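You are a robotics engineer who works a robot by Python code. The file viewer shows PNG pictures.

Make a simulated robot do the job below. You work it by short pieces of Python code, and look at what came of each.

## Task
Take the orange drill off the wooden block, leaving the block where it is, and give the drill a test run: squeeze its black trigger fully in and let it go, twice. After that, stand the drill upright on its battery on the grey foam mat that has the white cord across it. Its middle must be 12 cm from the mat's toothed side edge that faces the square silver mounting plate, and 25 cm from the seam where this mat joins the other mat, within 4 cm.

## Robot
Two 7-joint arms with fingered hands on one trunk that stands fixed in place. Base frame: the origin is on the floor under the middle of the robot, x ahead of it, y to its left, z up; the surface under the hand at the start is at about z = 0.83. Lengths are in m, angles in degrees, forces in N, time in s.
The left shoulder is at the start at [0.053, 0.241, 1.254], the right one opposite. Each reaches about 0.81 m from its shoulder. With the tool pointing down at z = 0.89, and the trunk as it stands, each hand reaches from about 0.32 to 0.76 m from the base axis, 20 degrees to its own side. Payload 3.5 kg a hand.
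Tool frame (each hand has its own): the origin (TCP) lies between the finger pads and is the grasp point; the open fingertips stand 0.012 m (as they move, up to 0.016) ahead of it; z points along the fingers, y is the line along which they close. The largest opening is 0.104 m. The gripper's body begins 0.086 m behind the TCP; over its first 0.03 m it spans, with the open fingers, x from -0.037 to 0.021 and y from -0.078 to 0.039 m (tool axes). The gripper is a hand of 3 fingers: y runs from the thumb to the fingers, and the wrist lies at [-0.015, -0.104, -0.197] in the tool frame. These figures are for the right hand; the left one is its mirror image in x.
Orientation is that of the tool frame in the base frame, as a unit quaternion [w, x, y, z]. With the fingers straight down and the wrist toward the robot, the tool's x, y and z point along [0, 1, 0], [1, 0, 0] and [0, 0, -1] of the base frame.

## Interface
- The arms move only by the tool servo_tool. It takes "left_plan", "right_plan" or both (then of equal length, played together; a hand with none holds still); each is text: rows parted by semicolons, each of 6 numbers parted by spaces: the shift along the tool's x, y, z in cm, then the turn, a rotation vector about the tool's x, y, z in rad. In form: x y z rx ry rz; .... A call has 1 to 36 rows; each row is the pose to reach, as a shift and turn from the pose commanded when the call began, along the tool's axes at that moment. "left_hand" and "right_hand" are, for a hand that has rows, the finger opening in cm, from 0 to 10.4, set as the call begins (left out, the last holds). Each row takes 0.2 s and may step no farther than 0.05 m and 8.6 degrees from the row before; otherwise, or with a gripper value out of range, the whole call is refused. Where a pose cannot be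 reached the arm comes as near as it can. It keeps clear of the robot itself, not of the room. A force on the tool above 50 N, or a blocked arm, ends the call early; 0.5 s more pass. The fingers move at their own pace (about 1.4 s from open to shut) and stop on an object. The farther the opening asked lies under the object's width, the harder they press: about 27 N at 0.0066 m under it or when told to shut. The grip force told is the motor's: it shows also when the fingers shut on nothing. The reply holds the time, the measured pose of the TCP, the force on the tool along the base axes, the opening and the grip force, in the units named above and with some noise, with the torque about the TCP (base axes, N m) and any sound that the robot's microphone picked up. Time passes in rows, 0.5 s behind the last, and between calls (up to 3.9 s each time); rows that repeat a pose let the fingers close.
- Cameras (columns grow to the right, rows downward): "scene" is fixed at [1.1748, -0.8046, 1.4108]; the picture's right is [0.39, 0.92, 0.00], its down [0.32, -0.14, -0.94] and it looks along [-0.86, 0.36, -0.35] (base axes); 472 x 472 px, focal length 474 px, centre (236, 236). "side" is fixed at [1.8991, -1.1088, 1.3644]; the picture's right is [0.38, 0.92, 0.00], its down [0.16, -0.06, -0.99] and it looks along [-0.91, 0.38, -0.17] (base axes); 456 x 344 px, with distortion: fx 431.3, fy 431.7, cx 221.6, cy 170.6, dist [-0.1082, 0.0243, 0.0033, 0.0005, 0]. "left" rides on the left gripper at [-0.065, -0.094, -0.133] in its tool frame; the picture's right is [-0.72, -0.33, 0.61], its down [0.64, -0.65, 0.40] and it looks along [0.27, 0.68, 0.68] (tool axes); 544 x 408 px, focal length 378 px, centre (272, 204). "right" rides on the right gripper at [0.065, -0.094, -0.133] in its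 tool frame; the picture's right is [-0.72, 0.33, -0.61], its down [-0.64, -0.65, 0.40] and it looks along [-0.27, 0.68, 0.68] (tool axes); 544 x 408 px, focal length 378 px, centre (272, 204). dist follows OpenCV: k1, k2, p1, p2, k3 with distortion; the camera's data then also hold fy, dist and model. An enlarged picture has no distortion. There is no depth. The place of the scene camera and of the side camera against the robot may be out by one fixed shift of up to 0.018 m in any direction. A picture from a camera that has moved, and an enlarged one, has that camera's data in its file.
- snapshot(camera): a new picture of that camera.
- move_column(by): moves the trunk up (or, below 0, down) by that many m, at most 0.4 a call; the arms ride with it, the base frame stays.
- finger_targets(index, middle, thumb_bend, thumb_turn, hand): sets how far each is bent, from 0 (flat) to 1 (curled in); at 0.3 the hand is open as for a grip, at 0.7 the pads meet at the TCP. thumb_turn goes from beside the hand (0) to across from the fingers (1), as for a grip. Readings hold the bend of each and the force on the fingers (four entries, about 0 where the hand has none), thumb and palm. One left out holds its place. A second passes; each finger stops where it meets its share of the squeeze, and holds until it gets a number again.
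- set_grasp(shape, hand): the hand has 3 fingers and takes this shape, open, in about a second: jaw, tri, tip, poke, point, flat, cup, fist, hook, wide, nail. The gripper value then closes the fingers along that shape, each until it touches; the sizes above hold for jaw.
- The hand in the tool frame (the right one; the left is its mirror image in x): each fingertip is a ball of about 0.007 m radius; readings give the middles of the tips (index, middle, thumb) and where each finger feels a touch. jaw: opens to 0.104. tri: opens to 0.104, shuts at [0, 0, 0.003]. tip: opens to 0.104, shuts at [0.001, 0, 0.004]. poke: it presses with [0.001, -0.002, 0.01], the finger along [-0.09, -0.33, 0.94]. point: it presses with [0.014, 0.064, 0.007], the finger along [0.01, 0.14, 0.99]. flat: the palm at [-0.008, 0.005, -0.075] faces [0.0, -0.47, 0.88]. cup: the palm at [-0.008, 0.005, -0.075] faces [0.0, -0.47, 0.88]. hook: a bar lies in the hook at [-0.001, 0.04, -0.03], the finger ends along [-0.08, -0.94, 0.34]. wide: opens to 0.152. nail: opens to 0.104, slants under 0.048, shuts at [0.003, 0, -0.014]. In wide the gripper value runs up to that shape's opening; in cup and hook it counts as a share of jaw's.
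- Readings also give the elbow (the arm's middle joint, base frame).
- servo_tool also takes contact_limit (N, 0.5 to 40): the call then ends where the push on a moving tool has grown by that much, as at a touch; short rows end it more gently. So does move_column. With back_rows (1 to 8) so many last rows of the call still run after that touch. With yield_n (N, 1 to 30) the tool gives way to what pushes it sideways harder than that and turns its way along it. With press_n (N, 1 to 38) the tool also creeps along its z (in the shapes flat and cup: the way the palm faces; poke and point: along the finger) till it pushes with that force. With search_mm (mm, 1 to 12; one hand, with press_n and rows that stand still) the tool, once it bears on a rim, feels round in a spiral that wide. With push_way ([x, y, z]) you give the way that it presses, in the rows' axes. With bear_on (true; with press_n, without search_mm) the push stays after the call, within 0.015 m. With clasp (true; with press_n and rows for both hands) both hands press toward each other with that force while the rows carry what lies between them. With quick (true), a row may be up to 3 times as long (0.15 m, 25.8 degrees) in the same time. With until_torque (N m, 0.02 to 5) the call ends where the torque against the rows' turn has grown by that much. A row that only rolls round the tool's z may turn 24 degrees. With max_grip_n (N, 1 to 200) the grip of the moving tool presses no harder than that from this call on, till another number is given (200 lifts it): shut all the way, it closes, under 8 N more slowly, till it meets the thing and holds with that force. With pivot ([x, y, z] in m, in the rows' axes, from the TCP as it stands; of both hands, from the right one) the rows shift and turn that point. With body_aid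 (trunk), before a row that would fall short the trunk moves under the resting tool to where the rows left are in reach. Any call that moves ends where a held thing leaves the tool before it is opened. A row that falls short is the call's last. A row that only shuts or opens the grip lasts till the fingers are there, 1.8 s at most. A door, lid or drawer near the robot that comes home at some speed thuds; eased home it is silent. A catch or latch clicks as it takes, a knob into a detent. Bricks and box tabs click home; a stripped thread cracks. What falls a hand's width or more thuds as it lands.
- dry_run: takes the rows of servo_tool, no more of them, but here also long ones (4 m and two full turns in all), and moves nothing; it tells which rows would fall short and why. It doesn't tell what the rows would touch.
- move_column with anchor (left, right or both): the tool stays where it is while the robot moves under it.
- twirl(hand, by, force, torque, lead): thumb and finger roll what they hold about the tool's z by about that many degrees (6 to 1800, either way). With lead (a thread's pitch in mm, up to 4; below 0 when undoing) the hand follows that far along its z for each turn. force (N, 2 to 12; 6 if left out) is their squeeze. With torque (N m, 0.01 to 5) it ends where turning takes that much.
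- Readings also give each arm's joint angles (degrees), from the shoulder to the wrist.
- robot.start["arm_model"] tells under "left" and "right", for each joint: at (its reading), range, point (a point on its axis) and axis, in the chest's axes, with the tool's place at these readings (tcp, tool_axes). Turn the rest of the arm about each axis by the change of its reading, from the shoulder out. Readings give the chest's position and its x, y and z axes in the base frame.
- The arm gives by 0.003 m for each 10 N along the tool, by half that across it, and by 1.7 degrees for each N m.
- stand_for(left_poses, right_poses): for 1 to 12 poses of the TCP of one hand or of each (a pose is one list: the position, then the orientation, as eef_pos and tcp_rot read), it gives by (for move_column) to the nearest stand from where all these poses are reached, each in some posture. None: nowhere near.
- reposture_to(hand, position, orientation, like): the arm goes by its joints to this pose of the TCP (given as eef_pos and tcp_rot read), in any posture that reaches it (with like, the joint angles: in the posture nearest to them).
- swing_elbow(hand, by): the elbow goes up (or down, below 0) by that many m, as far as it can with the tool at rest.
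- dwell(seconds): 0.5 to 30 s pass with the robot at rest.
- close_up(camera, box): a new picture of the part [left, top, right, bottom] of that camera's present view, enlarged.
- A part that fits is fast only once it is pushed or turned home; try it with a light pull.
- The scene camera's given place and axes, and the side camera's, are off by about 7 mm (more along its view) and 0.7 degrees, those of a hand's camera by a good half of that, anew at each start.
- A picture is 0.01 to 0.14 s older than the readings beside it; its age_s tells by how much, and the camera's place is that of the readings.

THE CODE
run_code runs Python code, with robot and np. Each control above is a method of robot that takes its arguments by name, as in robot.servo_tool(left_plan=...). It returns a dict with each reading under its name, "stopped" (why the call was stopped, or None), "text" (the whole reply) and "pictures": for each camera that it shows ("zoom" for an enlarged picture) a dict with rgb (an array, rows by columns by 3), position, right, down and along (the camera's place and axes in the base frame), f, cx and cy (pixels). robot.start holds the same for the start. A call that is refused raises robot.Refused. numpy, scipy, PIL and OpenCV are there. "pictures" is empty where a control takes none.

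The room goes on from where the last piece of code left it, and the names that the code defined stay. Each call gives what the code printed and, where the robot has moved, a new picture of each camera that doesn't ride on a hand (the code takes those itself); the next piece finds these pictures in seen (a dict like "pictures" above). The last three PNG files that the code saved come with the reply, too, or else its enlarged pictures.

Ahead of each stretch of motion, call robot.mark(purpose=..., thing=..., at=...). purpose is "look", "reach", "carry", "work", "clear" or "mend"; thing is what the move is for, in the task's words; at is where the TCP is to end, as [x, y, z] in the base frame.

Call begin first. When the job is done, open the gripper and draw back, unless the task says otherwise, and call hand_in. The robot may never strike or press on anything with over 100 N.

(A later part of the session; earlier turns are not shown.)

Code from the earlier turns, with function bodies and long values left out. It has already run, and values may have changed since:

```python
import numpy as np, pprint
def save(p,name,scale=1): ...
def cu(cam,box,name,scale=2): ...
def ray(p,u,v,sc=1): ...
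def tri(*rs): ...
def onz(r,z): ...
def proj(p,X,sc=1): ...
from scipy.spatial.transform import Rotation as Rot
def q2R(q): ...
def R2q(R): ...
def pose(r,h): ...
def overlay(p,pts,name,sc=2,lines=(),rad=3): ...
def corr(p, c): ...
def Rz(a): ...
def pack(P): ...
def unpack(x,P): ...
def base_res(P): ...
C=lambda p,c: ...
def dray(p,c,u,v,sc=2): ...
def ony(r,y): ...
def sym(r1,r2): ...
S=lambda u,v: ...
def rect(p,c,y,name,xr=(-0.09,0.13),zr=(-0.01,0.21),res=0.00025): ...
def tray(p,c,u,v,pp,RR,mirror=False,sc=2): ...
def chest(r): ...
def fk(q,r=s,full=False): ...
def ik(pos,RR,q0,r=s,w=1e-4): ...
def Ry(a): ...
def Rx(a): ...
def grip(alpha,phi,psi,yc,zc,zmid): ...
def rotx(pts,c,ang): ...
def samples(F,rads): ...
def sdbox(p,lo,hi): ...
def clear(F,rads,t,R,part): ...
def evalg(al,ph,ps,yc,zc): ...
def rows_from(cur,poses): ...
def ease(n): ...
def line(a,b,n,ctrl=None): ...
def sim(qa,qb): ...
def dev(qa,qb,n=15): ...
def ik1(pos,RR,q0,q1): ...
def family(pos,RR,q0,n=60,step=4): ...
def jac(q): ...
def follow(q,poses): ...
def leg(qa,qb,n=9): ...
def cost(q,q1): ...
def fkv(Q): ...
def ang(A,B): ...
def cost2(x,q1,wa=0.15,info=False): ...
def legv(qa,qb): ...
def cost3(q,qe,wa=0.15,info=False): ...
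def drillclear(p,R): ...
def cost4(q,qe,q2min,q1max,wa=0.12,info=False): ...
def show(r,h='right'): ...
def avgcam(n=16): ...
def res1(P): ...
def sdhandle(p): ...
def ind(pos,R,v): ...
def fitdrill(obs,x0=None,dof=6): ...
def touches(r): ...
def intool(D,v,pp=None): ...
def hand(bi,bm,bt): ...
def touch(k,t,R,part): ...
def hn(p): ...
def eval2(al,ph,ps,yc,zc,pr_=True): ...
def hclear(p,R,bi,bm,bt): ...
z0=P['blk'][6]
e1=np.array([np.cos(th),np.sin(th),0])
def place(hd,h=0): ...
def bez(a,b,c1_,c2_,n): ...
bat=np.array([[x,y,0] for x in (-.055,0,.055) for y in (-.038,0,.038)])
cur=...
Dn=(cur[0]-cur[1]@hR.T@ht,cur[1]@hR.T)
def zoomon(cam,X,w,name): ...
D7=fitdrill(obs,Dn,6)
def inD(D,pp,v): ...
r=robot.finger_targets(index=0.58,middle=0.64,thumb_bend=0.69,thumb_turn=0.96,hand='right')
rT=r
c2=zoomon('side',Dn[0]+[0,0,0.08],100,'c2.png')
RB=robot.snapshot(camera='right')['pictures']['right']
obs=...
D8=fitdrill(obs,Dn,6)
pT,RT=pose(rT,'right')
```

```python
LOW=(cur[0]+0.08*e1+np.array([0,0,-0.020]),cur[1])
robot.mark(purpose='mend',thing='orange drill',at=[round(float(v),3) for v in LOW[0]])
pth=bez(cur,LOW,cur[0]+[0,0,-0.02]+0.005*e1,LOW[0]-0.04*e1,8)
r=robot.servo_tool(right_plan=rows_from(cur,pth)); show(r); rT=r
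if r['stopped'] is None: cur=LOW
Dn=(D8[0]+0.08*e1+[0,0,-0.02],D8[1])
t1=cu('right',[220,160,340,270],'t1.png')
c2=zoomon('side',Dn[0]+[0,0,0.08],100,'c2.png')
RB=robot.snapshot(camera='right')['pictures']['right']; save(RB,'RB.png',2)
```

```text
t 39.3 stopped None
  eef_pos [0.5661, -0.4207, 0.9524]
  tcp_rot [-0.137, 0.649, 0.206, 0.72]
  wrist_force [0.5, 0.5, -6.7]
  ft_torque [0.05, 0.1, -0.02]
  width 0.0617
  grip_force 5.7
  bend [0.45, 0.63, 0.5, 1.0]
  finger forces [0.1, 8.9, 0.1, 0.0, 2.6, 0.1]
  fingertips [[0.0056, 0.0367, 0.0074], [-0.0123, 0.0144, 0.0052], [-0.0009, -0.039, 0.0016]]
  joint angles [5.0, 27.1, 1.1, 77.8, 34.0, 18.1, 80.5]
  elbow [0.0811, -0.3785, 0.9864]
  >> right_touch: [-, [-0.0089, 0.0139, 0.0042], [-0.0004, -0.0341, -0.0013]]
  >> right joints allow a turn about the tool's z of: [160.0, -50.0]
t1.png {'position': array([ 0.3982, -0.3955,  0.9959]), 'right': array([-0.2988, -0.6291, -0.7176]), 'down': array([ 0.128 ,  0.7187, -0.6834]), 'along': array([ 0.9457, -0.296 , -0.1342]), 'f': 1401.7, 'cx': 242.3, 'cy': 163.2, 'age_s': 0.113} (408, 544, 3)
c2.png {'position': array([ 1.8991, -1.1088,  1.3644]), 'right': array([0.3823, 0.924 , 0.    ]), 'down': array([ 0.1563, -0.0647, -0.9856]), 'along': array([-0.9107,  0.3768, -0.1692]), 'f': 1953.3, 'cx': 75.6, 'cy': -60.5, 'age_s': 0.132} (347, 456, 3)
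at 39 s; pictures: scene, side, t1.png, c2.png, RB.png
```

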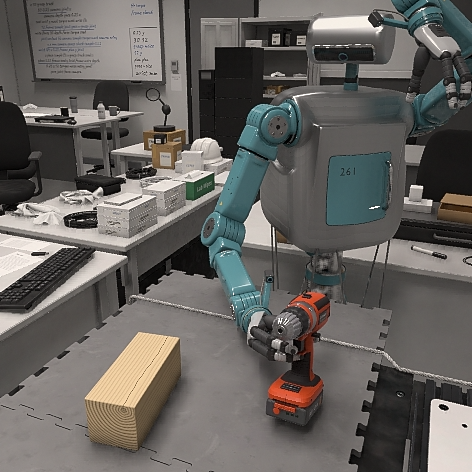

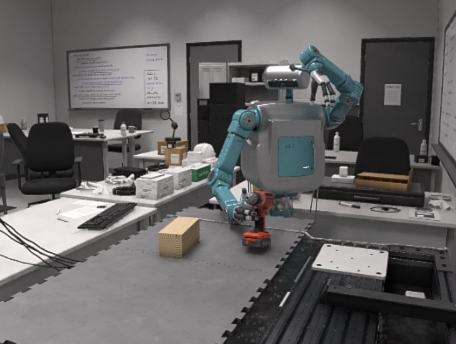

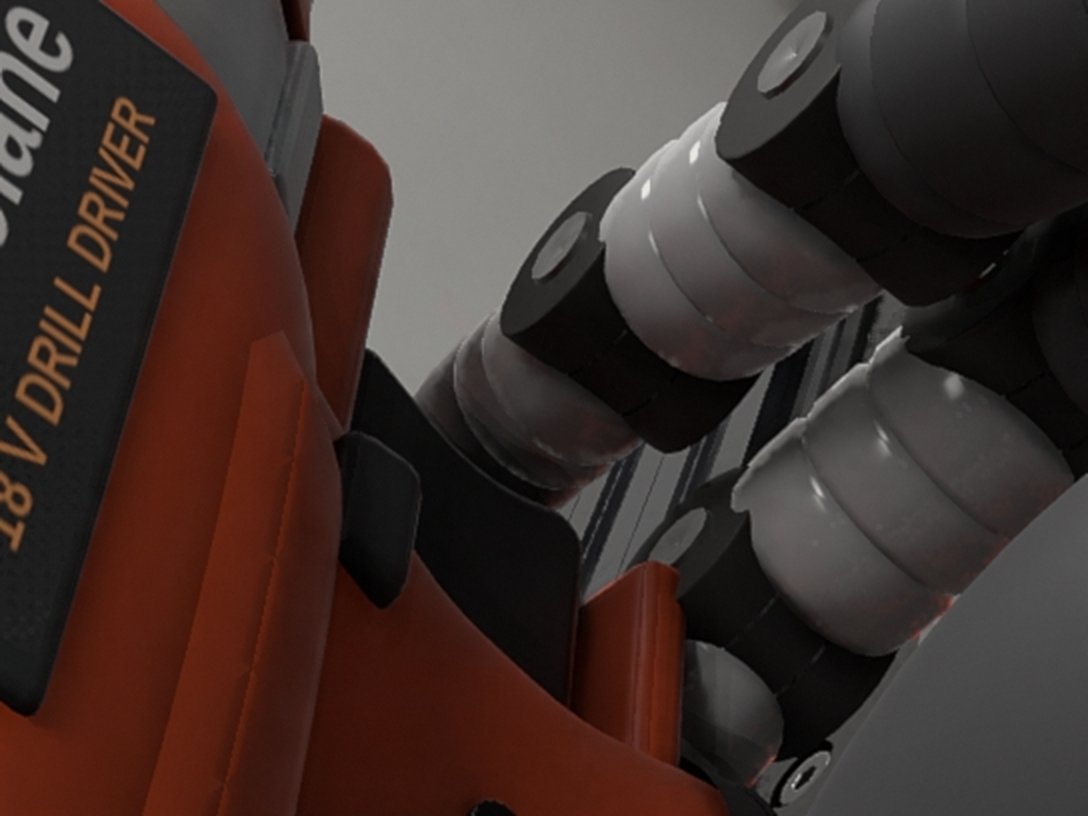

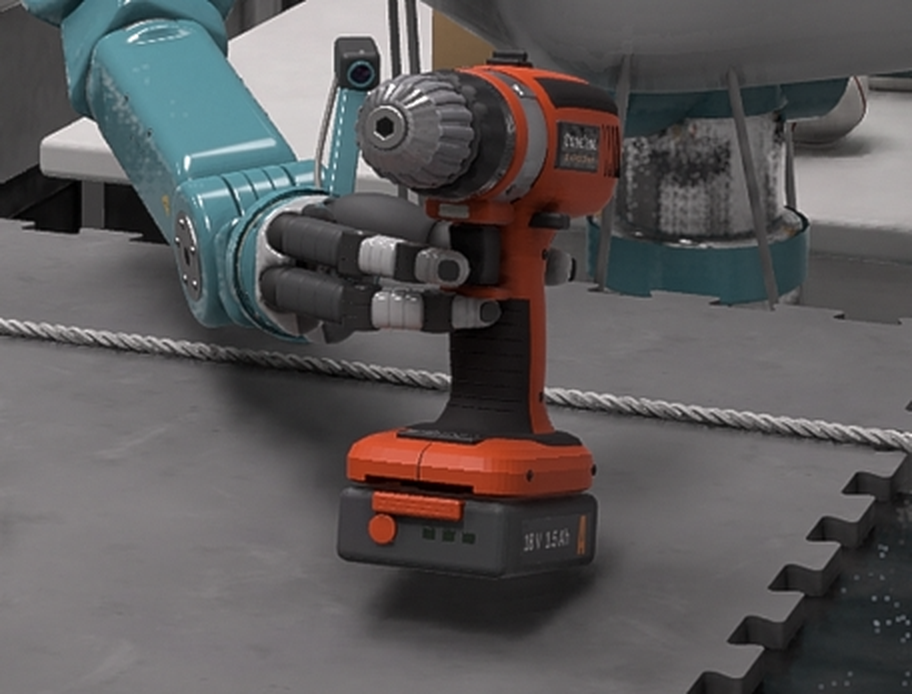

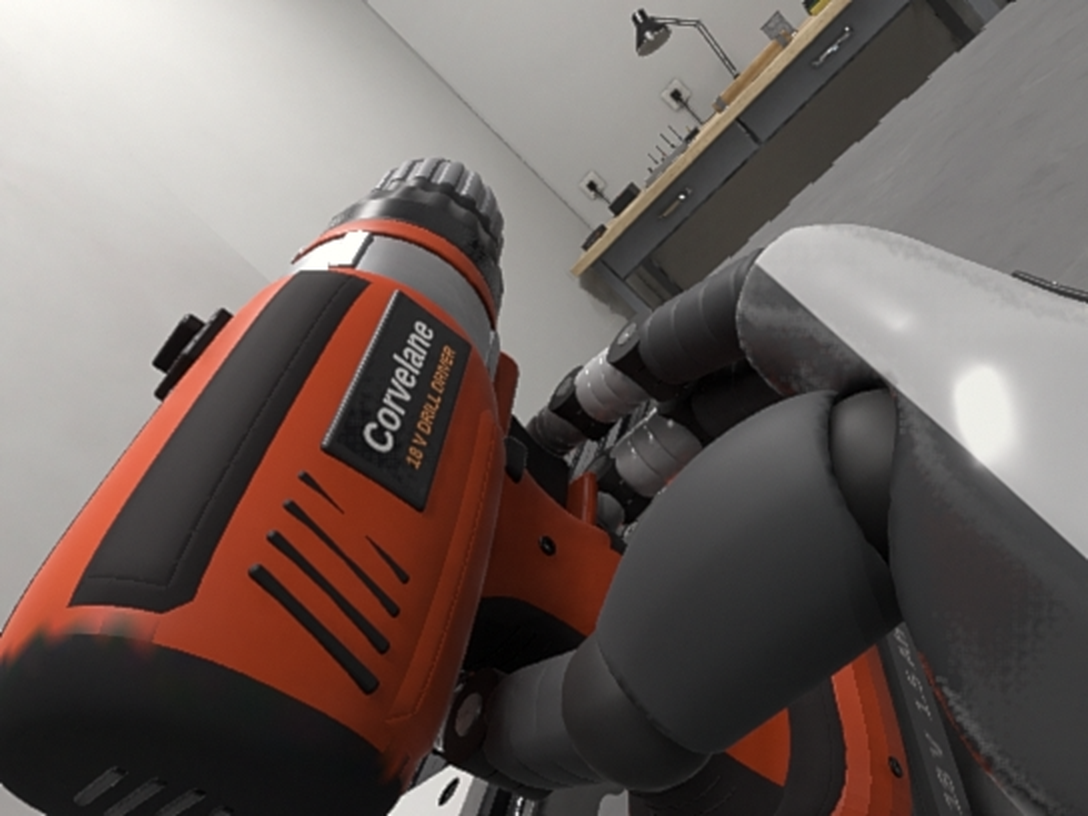

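```python
obs=[(c2,'side','s1',(544,255),3),(c2,'side','s2',(542,386),4),(c2,'side','bf',(529,476),1.5),(c2,'side','br',(594,470),2),(c2,'side','chuck',(385,127),2),(RB,'right','s1R',(546,546),4),(RB,'right','brR',(896,767),4)]
D9=fitdrill(obs,Dn,6)
pT,RT=pose(rT,'right')
tp=inD(D9,(pT,RT),rT['right_fingertips'])
print('tips',tp); print('touch',inD(D9,(pT,RT),rT['right_touch'][1:]))
bat=np.array([[x,y,0] for x in (-.052,0,.052) for y in (-.036,0,.036)])
W=D9[0]+bat@D9[1].T; print('battery corners z',W[:,2]-z0)
hd=Rot.from_matrix(D9[1]).as_euler('ZYX')[0]; k=W[:,2].argmin()
Rf=Rz(hd); of=np.r_[W[k,:2],z0]-Rf@bat[k]; print('flat origin',of,np.degrees(hd))
for i in (1,2): print('tip shift',of+Rf@tp[i]-(D9[0]+D9[1]@tp[i]), Rf.T@(of+Rf@tp[i]-(D9[0]+D9[1]@tp[i])))
print('wrist z above mat',(pT+RT@[-0.015,-0.104,-0.197])[2]-z0)
c1=zoomon('scene',D9[0]+[0,0,0.09],150,'c1.png')
```

```text
res [ 0.9 -0.5  0.2  2.4 -0.1  0.1  0.3 -0.3  0.1 -0.5  0.1 -1.4  0.5  0.7] sd [0.0011 0.0006 0.0003 0.005  0.0077 0.0071]
origin [ 0.59   -0.4408  0.8441] ypr [-50.01 -14.25   2.48]
tips [[ 0.0347 -0.0011  0.1139]
 [ 0.0105  0.0015  0.0987]
 [-0.0407  0.0094  0.1162]]
touch [[ 0.0102  0.0007  0.1022]
 [-0.0365  0.0055  0.1162]]
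battery corners z [-0.0009  0.0006  0.0022  0.0119  0.0135  0.015   0.0247  0.0263  0.0278]
flat origin [ 0.5913 -0.4423  0.8306] -50.00619027626363
tip shift [ 0.0204 -0.0176 -0.013 ] [ 0.0266  0.0043 -0.013 ]
tip shift [ 0.0228 -0.0193 -0.0001] [ 0.0294  0.0051 -0.0001]
wrist z above mat 0.08009568262948219
c1.png {'position': array([ 1.1748, -0.8046,  1.4108]), 'right': array([0.3889, 0.9213, 0.    ]), 'down': array([ 0.3245, -0.137 , -0.9359]), 'along': array([-0.8623,  0.3639, -0.3522]), 'f': 1491.1, 'cx': 37.8, 'cy': -144.7, 'age_s': 0.119} (472, 472, 3)
at 39 s; pictures: c1.png
```

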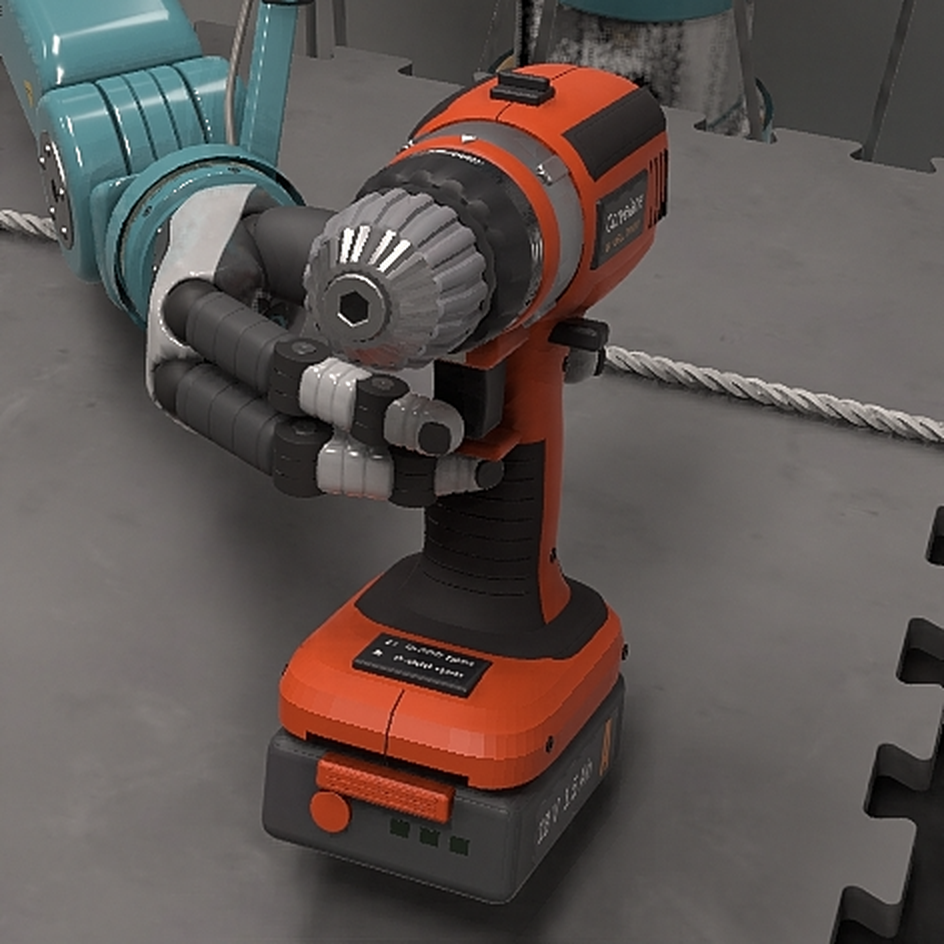

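```python
piv=np.r_[W[k,:2],z0]; m0=D9[0]+D9[1]@tp[1]
rv=Rot.from_matrix(Rf@D9[1].T).as_rotvec()
pth=[]
for t in ease(7):
    m=piv+Rot.from_rotvec(rv*t).as_matrix()@(m0-piv)
    pth.append((cur[0]+m-m0+np.array([0,0,-0.0015*t]),cur[1]))
robot.mark(purpose='mend',thing='orange drill',at=[round(float(v),3) for v in pth[-1][0]])
r=robot.servo_tool(right_plan=rows_from(cur,pth)); show(r); rT=r
if r['stopped'] is None: cur=pth[-1]
Dn=(of,Rf)
c1=zoomon('scene',Dn[0]+[0,0,0.09],150,'c1.png')
c2=zoomon('side',Dn[0]+[0,0,0.08],100,'c2.png')
RB=robot.snapshot(camera='right')['pictures']['right']; save(RB,'RB.png',2)
```

```text
t 41.3 stopped None
  eef_pos [0.587, -0.4362, 0.9379]
  tcp_rot [-0.136, 0.65, 0.205, 0.719]
  wrist_force [2.4, -1.4, -2.8]
  ft_torque [0.06, 0.02, 0.01]
  width 0.0621
  grip_force 4.2
  bend [0.44, 0.63, 0.5, 0.98]
  finger forces [0.9, 4.8, 0.1, 0.1, 2.0, 0.0]
  fingertips [[0.006, 0.0387, 0.0065], [-0.0114, 0.0161, 0.005], [0.0022, -0.039, 0.0023]]
  joint angles [11.7, 30.0, -4.8, 66.4, 33.4, 23.7, 85.3]
  elbow [0.1085, -0.387, 0.996]
  >> right_touch: [[0.0079, 0.0326, 0.0014], [-0.0057, 0.0278, -0.0051], [0.0001, -0.0324, 0.0015]]
  >> right joints allow a turn about the tool's z of: [140.0, -30.0]
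c1.png {'position': array([ 1.1748, -0.8046,  1.4108]), 'right': array([0.3889, 0.9213, 0.    ]), 'down': array([ 0.3245, -0.137 , -0.9359]), 'along': array([-0.8623,  0.3639, -0.3522]), 'f': 1491.1, 'cx': 40.9, 'cy': -166.8, 'age_s': 0.109} (472, 472, 3)
c2.png {'position': array([ 1.8991, -1.1088,  1.3644]), 'right': array([0.3823, 0.924 , 0.    ]), 'down': array([ 0.1563, -0.0647, -0.9856]), 'along': array([-0.9107,  0.3768, -0.1692]), 'f': 1953.3, 'cx': 79.9, 'cy': -83.2, 'age_s': 0.122} (347, 456, 3)
at 41 s; pictures: scene, side, c1.png, c2.png, RB.png
```

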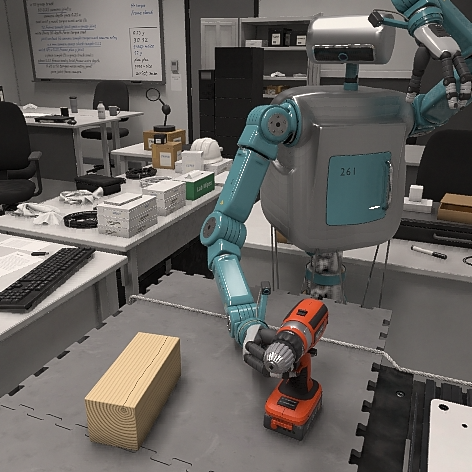

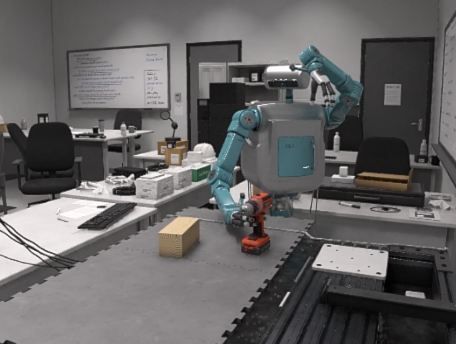

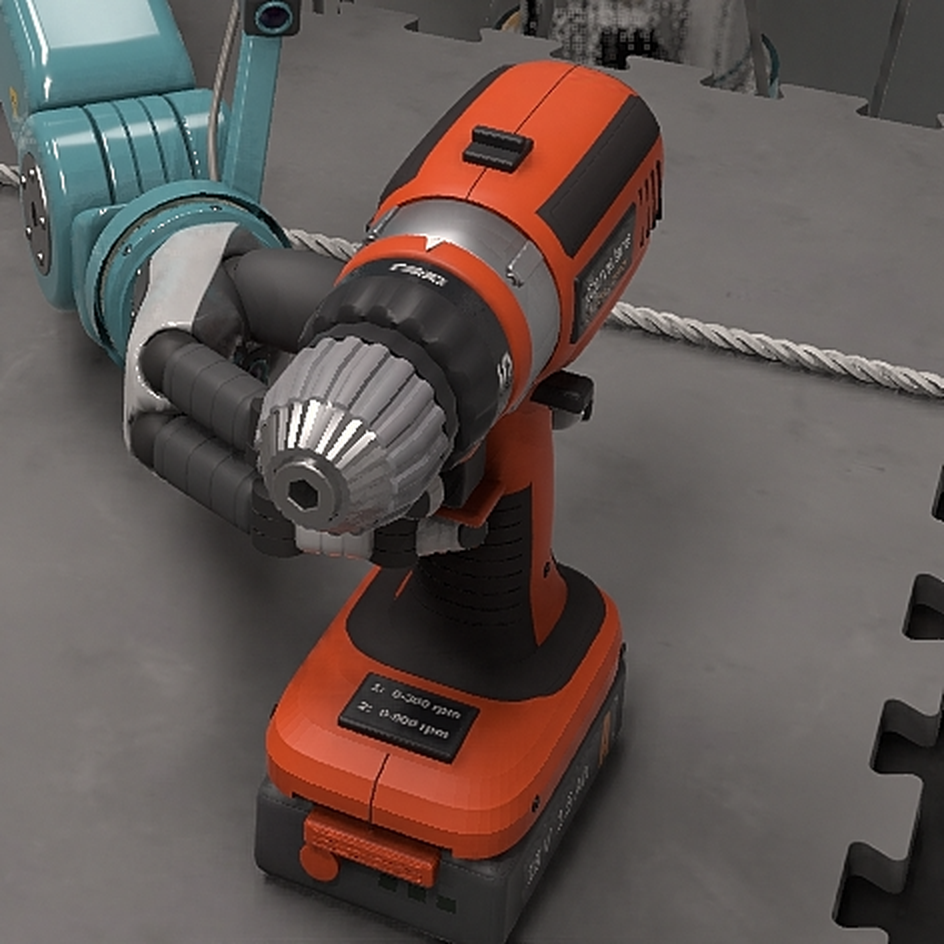

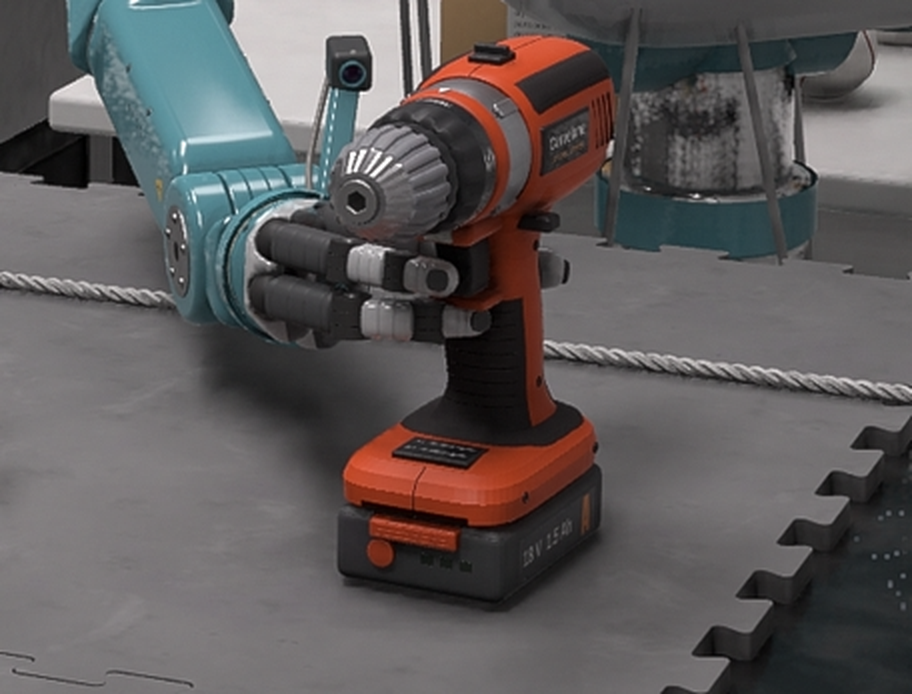

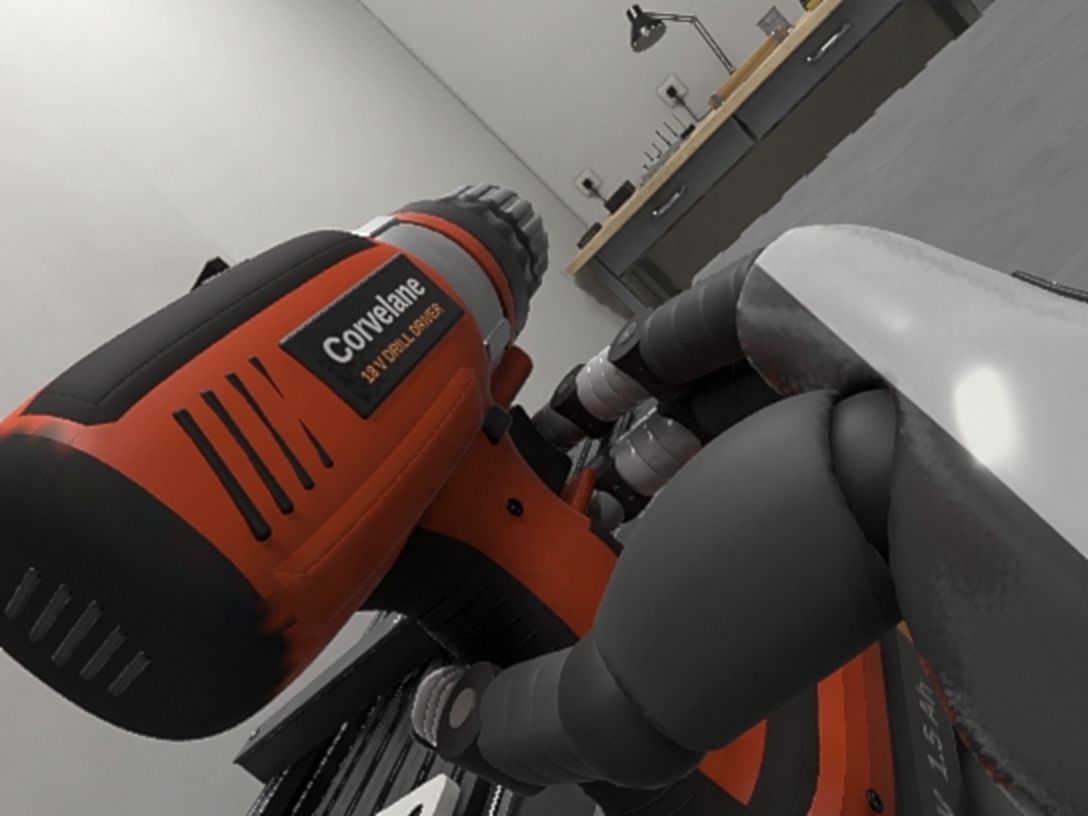

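```python
tgt=(cur[0]+np.array([0,0,-0.003]),cur[1])
r=robot.servo_tool(right_plan=rows_from(cur,[tgt])); cur=tgt; print(r['right_wrist_force'],r['right_finger forces'])
r=robot.finger_targets(index=0.24,middle=0.50,thumb_bend=0.38,thumb_turn=0.96,hand='right'); show(r); rT=r
c1=zoomon('scene',Dn[0]+[0,0,0.09],150,'c1.png')
c2=zoomon('side',Dn[0]+[0,0,0.08],100,'c2.png')
RB=robot.snapshot(camera='right')['pictures']['right']; save(RB,'RB.png',2)
```

```text
[-0.4, 1.9, -3.4] [1.5, 6.5, 0.0, 0.0, 8.2, 0.1]
t 43.8 stopped None
  eef_pos [0.587, -0.4369, 0.9343]
  tcp_rot [-0.137, 0.651, 0.205, 0.718]
  wrist_force [-0.5, -0.9, 0.6]
  ft_torque [-0.01, 0.01, 0.0]
  width 0.1009
  grip_force 0.0
  bend [0.25, 0.5, 0.39, 0.95]
  finger forces [0.0, 0.0, 0.1, 0.0, 0.0, 0.0]
  fingertips [[0.0068, 0.0666, -0.0006], [-0.011, 0.0327, 0.0043], [0.006, -0.0497, 0.0031]]
  joint angles [11.9, 29.8, -5.1, 65.6, 33.3, 24.1, 85.4]
  elbow [0.1126, -0.3889, 0.9987]
  >> right_mean force: [-0.01, 0.37, -0.55]
c1.png {'position': array([ 1.1748, -0.8046,  1.4108]), 'right': array([0.3889, 0.9213, 0.    ]), 'down': array([ 0.3245, -0.137 , -0.9359]), 'along': array([-0.8623,  0.3639, -0.3522]), 'f': 1491.1, 'cx': 40.9, 'cy': -166.8, 'age_s': 0.134} (472, 472, 3)
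c2.png {'position': array([ 1.8991, -1.1088,  1.3644]), 'right': array([0.3823, 0.924 , 0.    ]), 'down': array([ 0.1563, -0.0647, -0.9856]), 'along': array([-0.9107,  0.3768, -0.1692]), 'f': 1953.3, 'cx': 79.9, 'cy': -83.2, 'age_s': 0.113} (347, 456, 3)
at 44 s; pictures: scene, side, c1.png, c2.png, RB.png
```

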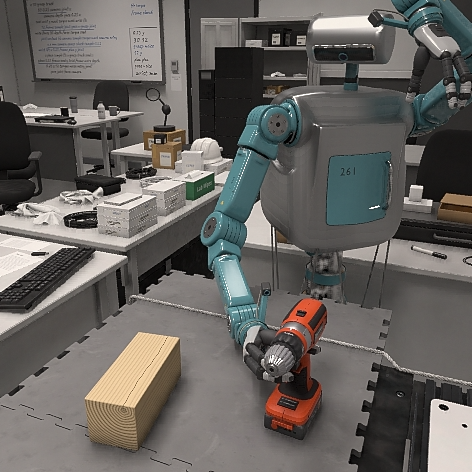

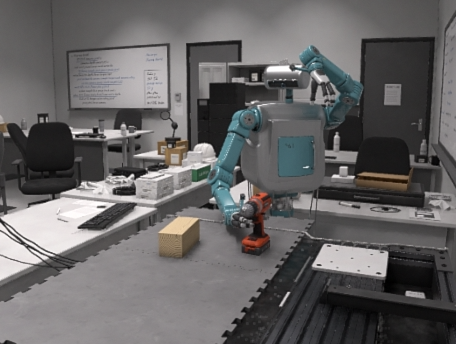

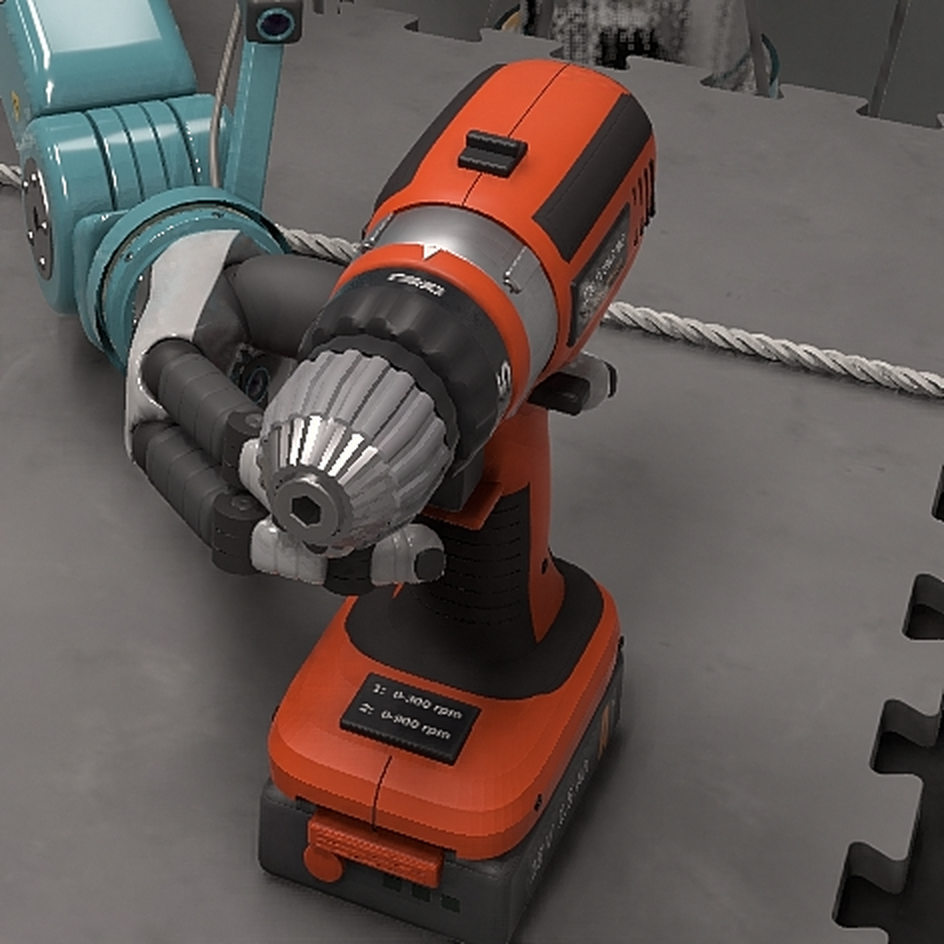

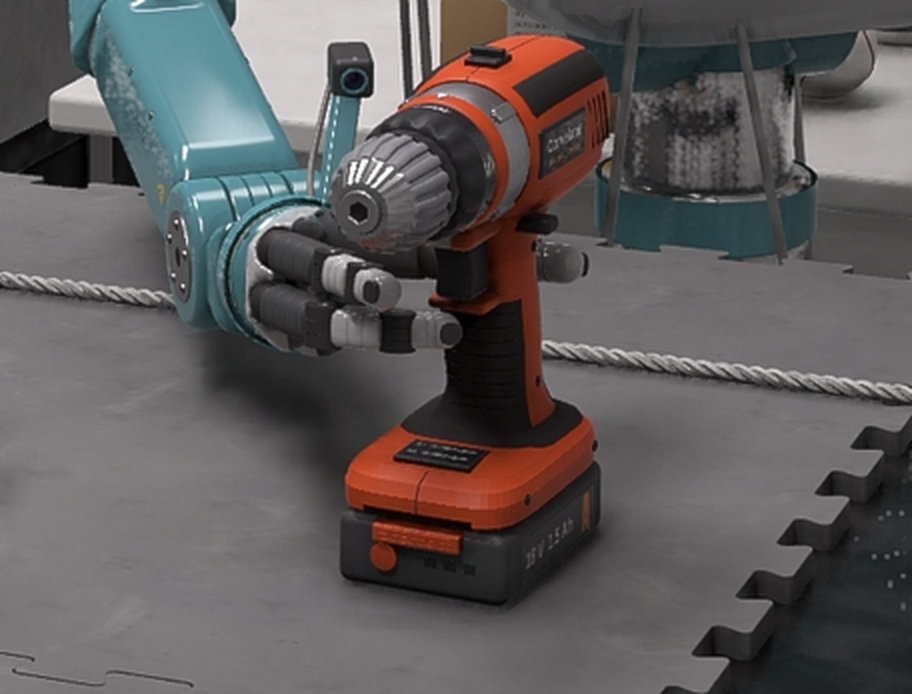

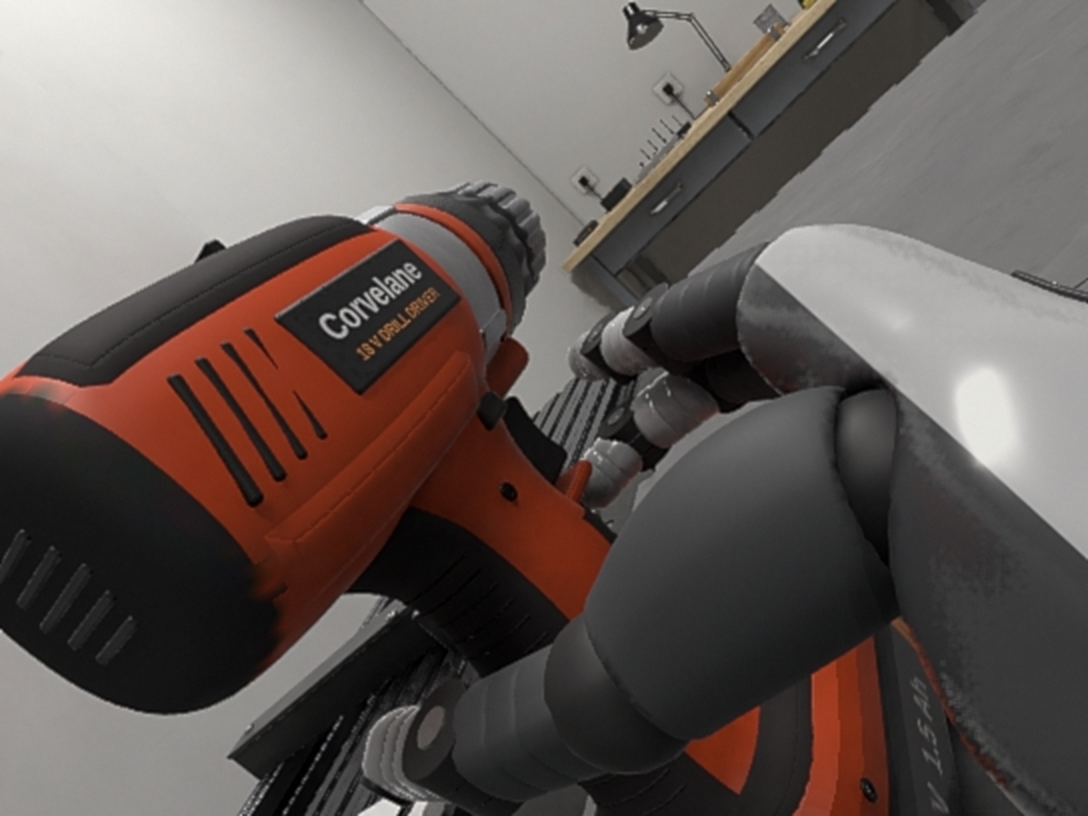

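```python
obs=[(c1,'scene','bf',(538,802),2),(c1,'scene','s2',(545,566),2),(c1,'scene','br',(621,642),2),(c1,'scene','chuck',(306,509),2),(c1,'scene','lip',(481,529),3),
(c2,'side','s1',(535,250),3),(c2,'side','s2',(538,381),2),(c2,'side','bf',(527,500),1.5),(c2,'side','br',(596,445),2),(c2,'side','chuck',(359,212),2),(RB,'right','s1R',(509,491),4),(RB,'right','brR',(869,790),4)]
Da=fitdrill(obs,Dn,3);Dab=fitdrill(obs,Dn,6)
pT,RT=pose(rT,'right'); tw=pT+np.array(rT['right_fingertips'])@RT.T
print('tips',inD(Da,(pT,RT),rT['right_fingertips']))
print('proj tips scene',proj(C(c1,'scene'),tw,2).round(0).tolist(),'seen mid (424,554) thumb (590,383)')
print('proj tips side',proj(C(c2,'side'),tw,2).round(0).tolist(),'seen idx (381,290) mid (442,329) thumb (568,262)')
print('tool in drill',Da[1].T@(cur[0]-Da[0]),Rot.from_matrix(Da[1].T@cur[1]@np.array([[0,1,0],[0,0,1],[1,0,0]],float).T).as_euler('XYZ',degrees=True))
for a in [(3,7,-1,-0.009,0.0045),(3,5,-2,-0.009,0.0045),(5,5,-2,-0.009,0.004)]:
    t,R=eval2(*a); print('   ',t,Da[0]+Da[1]@t-cur[0],np.degrees(ang(Da[1]@R,cur[1])))
```

```text
res [-0.2 -0.4  0.4 -0.5 -0.2  0.6  0.4 -2.2 -1.1 -0.1  0.2 -1.8  0.8 -0.9
  0.6 -1.1 -0.1 -0.1 -0.1 -2.6 -2.1 -3.6 -3.  -3.4] sd [0.0003 0.0002 0.0034]
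origin [ 0.5914 -0.4426  0.8306] ypr [-49.52   0.     0.  ]
res [-0.2 -0.5  0.1 -0.5 -0.5  0.2  0.2 -0.2 -1.3  0.4  0.1 -0.8  0.9  0.4
  0.9  0.9 -0.1  1.  -0.1 -0.  -0.5 -1.4 -0.2  0.4] sd [0.0006 0.0004 0.0003 0.0032 0.005  0.0046]
origin [ 0.5893 -0.4412  0.8287] ypr [-49.44   0.26   0.08]
tips [[ 0.0563 -0.015   0.1181]
 [ 0.0268 -0.0021  0.0969]
 [-0.0555  0.014   0.1041]]
proj tips scene [[332.0, 532.0], [420.0, 553.0], [582.0, 383.0]] seen mid (424,554) thumb (590,383)
proj tips side [[383.0, 293.0], [445.0, 331.0], [565.0, 265.0]] seen idx (381,290) mid (442,329) thumb (568,262)
tool in drill [-0.0074 -0.0006  0.1035] [  2.587   -7.5025 -12.3318]
(3, 7, -1, -0.009, 0.0045) bm 0.59 2 [15. -1. 97.] bt 0.48 2 [-44.  -1. 105.] cone 1 2 bi 0.44 0.51 [ 22.   0. 116.] lipm 1.0 sweep 0.0 ulip 5.7 wrist 0.073
    [-0.0081 -0.0052  0.1056] [-0.0039 -0.0024  0.0021] 9.674026110089375
(3, 5, -2, -0.009, 0.0045) bm 0.59 2 [15. -1. 97.] bt 0.48 2 [-44.  -1. 108.] cone 2 3 bi 0.44 0.52 [ 22.  -0. 116.] lipm 1.0 sweep -0.0 ulip 6.5 wrist 0.075
    [-0.0077 -0.0054  0.1067] [-0.0038 -0.0029  0.0032] 9.740062950187518
(5, 5, -2, -0.009, 0.004) bm 0.59 2 [15. -2. 97.] bt 0.48 2 [-44.   1. 108.] cone 3 3 bi 0.44 0.52 [ 22.  -1. 116.] lipm 1.1 sweep -0.0 ulip 6.6 wrist 0.075
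    [-0.0078 -0.0052  0.1068] [-0.0038 -0.0026  0.0032] 7.828881688319441
at 44 s; pictures: none, as the robot has not moved
```

```python
Do,DR=Dab[0],Rz(np.radians(-49.45))
gt,gR=eval2(3,7,-1,-0.009,0.0045)
G3=(Do+DR@gt+np.array([0,0,-0.0005]),DR@gR); print(G3[0],G3[0]-cur[0])
robot.mark(purpose='reach',thing='orange drill',at=[round(float(v),3) for v in G3[0]])
r=robot.servo_tool(right_plan=rows_from(cur,line(cur,G3,3))); cur=G3; print(r['stopped'],r['right_finger forces'],r['right_eef_pos'])
r=robot.finger_targets(index=0.36,middle=0.55,thumb_bend=0.44,thumb_turn=0.96,hand='right'); show(r); rT=r
print(ind(*pose(r,'right'),r['right_fingertips']))
c2=zoomon('side',Do+[0,0,0.11],45,'c2.png')
t1=cu('right',[220,170,340,280],'t1.png')
```

```text
(3, 7, -1, -0.009, 0.0045) bm 0.59 2 [15. -1. 97.] bt 0.48 2 [-44.  -1. 105.] cone 1 2 bi 0.44 0.51 [ 22.   0. 116.] lipm 1.0 sweep 0.0 ulip 5.7 wrist 0.073
[ 0.5801 -0.4384  0.9339] [-0.0061 -0.001  -0.0003]
None [0.0, 0.1, 0.0, 0.0, 0.1, 0.0] [0.5793, -0.4385, 0.9333]
t 45.9 stopped None
  eef_pos [0.5792, -0.4388, 0.9334]
  tcp_rot [-0.187, 0.647, 0.265, 0.69]
  wrist_force [0.4, 0.2, -0.3]
  ft_torque [-0.02, 0.0, 0.02]
  width 0.079
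  grip_force 0.0
  bend [0.36, 0.55, 0.45, 0.96]
  finger forces [0.1, 0.1, 0.1, 0.1, 0.0, 0.0]
  fingertips [[0.0057, 0.0519, 0.0037], [-0.0103, 0.0269, 0.0037], [0.0058, -0.0422, 0.0029]]
  joint angles [14.2, 40.3, -17.2, 62.3, 31.1, 28.7, 98.4]
  elbow [0.1172, -0.4277, 1.0281]
  >> right_mean force: [0.04, 0.11, 0.07]
[[ 0.0425 -0.0054  0.1168]
 [ 0.0198 -0.0038  0.0979]
 [-0.0508 -0.0009  0.1053]]
c2.png {'position': array([ 1.8991, -1.1088,  1.3644]), 'right': array([0.3823, 0.924 , 0.    ]), 'down': array([ 0.1563, -0.0647, -0.9856]), 'along': array([-0.9107,  0.3768, -0.1692]), 'f': 4351.2, 'cx': -104.8, 'cy': -315.5, 'age_s': 0.12} (347, 456, 3)
t1.png {'position': array([ 0.4125, -0.4383,  0.9827]), 'right': array([-0.2232, -0.6907, -0.6878]), 'down': array([-0.011 ,  0.7073, -0.7069]), 'along': array([ 0.9748, -0.1502, -0.1655]), 'f': 1401.7, 'cx': 242.3, 'cy': 126.1, 'age_s': 0.1} (408, 544, 3)
at 46 s; pictures: scene, side, c2.png, t1.png
```

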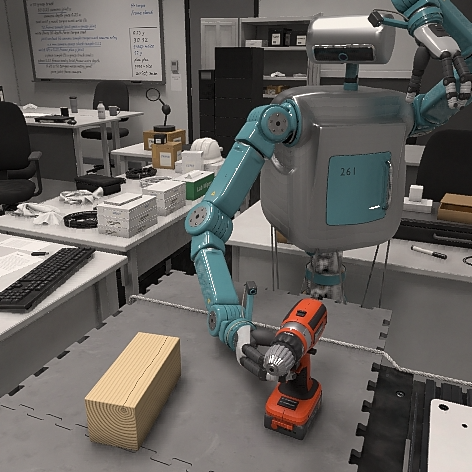

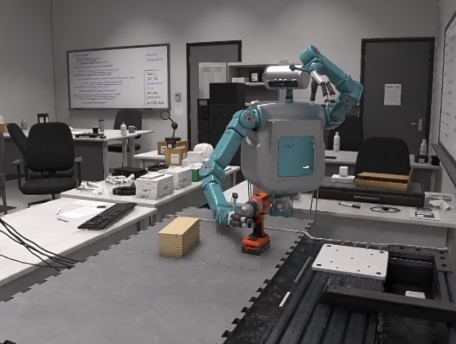

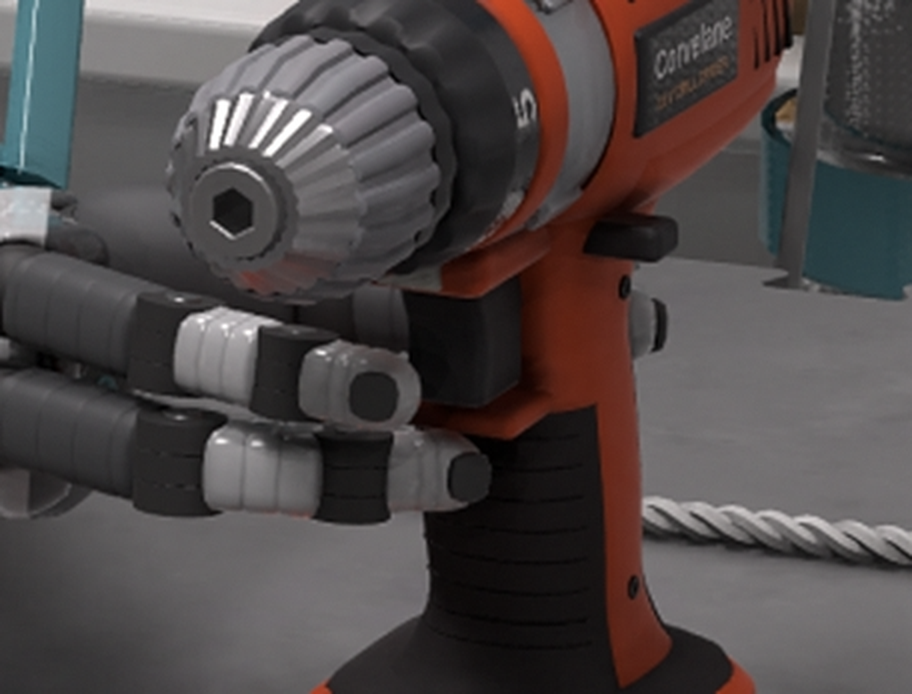

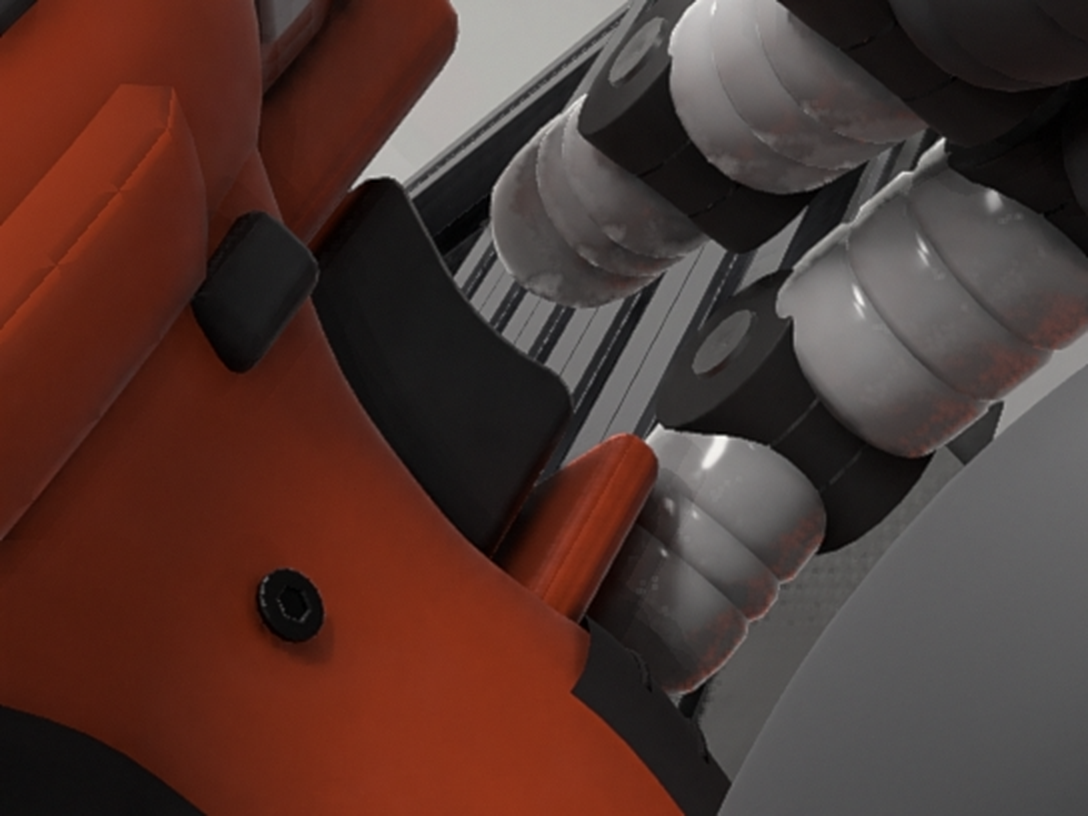

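```python
r=robot.finger_targets(middle=0.68,thumb_bend=0.58,hand='right'); show(r)
print(ind(*pose(r,'right'),r['right_fingertips']))
ff=r['right_finger forces']
if ff[1]>9 and ff[4]>9:
    up=(cur[0]+np.array([0,0,0.014]),cur[1])
    robot.mark(purpose='carry',thing='orange drill',at=[round(float(v),3) for v in up[0]])
    r=robot.servo_tool(right_plan=rows_from(cur,line(cur,up,3))); show(r)
    if r['stopped'] is None: cur=up
rT=r
c2=zoomon('side',Do+[0,0,0.09],100,'c2.png')
t1=cu('right',[220,170,340,280],'t1.png')
RB=robot.snapshot(camera='right')['pictures']['right']; save(RB,'RB.png',2)
```

```text
t 47.1 stopped None
  eef_pos [0.5784, -0.4383, 0.9333]
  tcp_rot [-0.186, 0.646, 0.266, 0.691]
  wrist_force [-3.1, 1.7, 0.3]
  ft_torque [-0.06, -0.03, -0.04]
  width 0.0644
  grip_force 15.7
  bend [0.36, 0.55, 0.59, 0.98]
  finger forces [0.0, 13.9, 0.0, 0.1, 17.3, 0.1]
  fingertips [[0.006, 0.0506, 0.0034], [-0.0115, 0.0228, 0.0087], [0.0046, -0.0279, 0.0055]]
  joint angles [14.0, 40.3, -17.0, 62.4, 31.0, 28.8, 98.1]
  elbow [0.1172, -0.4261, 1.025]
  >> right_mean force: [-2.46, 1.11, 0.06]
  >> right_touch: [-, [-0.0121, 0.0197, 0.0083], [0.004, -0.0229, 0.0049]]
[[ 0.0402 -0.006   0.117 ]
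 [ 0.0152  0.0012  0.0963]
 [-0.0372  0.0006  0.1057]]
t 49.0 stopped None
  eef_pos [0.5811, -0.439, 0.9493]
  tcp_rot [-0.189, 0.65, 0.263, 0.688]
  wrist_force [0.2, -0.1, -9.7]
  ft_torque [0.14, 0.2, -0.03]
  width 0.0633
  grip_force 15.5
  bend [0.36, 0.54, 0.59, 0.99]
  finger forces [0.1, 16.5, 0.0, 0.0, 14.4, 0.0]
  fingertips [[0.006, 0.0506, 0.0034], [-0.0132, 0.0235, 0.0091], [0.004, -0.0264, 0.0041]]
  joint angles [12.2, 41.5, -14.8, 67.2, 32.3, 25.0, 97.3]
  elbow [0.1077, -0.4364, 1.0299]
  >> right_touch: [-, [-0.0119, 0.02, 0.0093], [0.0022, -0.0223, 0.0051]]
  >> right joints allow a turn about the tool's z of: [50.0, -30.0]
c2.png {'position': array([ 1.8991, -1.1088,  1.3644]), 'right': array([0.3823, 0.924 , 0.    ]), 'down': array([ 0.1563, -0.0647, -0.9856]), 'along': array([-0.9107,  0.3768, -0.1692]), 'f': 1953.3, 'cx': 79.9, 'cy': -69.6, 'age_s': 0.13} (347, 456, 3)
t1.png {'position': array([ 0.4128, -0.4385,  0.9986]), 'right': array([-0.228 , -0.6882, -0.6887]), 'down': array([-0.0152,  0.7098, -0.7043]), 'along': array([ 0.9736, -0.1502, -0.1722]), 'f': 1401.7, 'cx': 242.3, 'cy': 126.1, 'age_s': 0.11} (408, 544, 3)
at 49 s; pictures: scene, side, c2.png, t1.png, RB.png
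```

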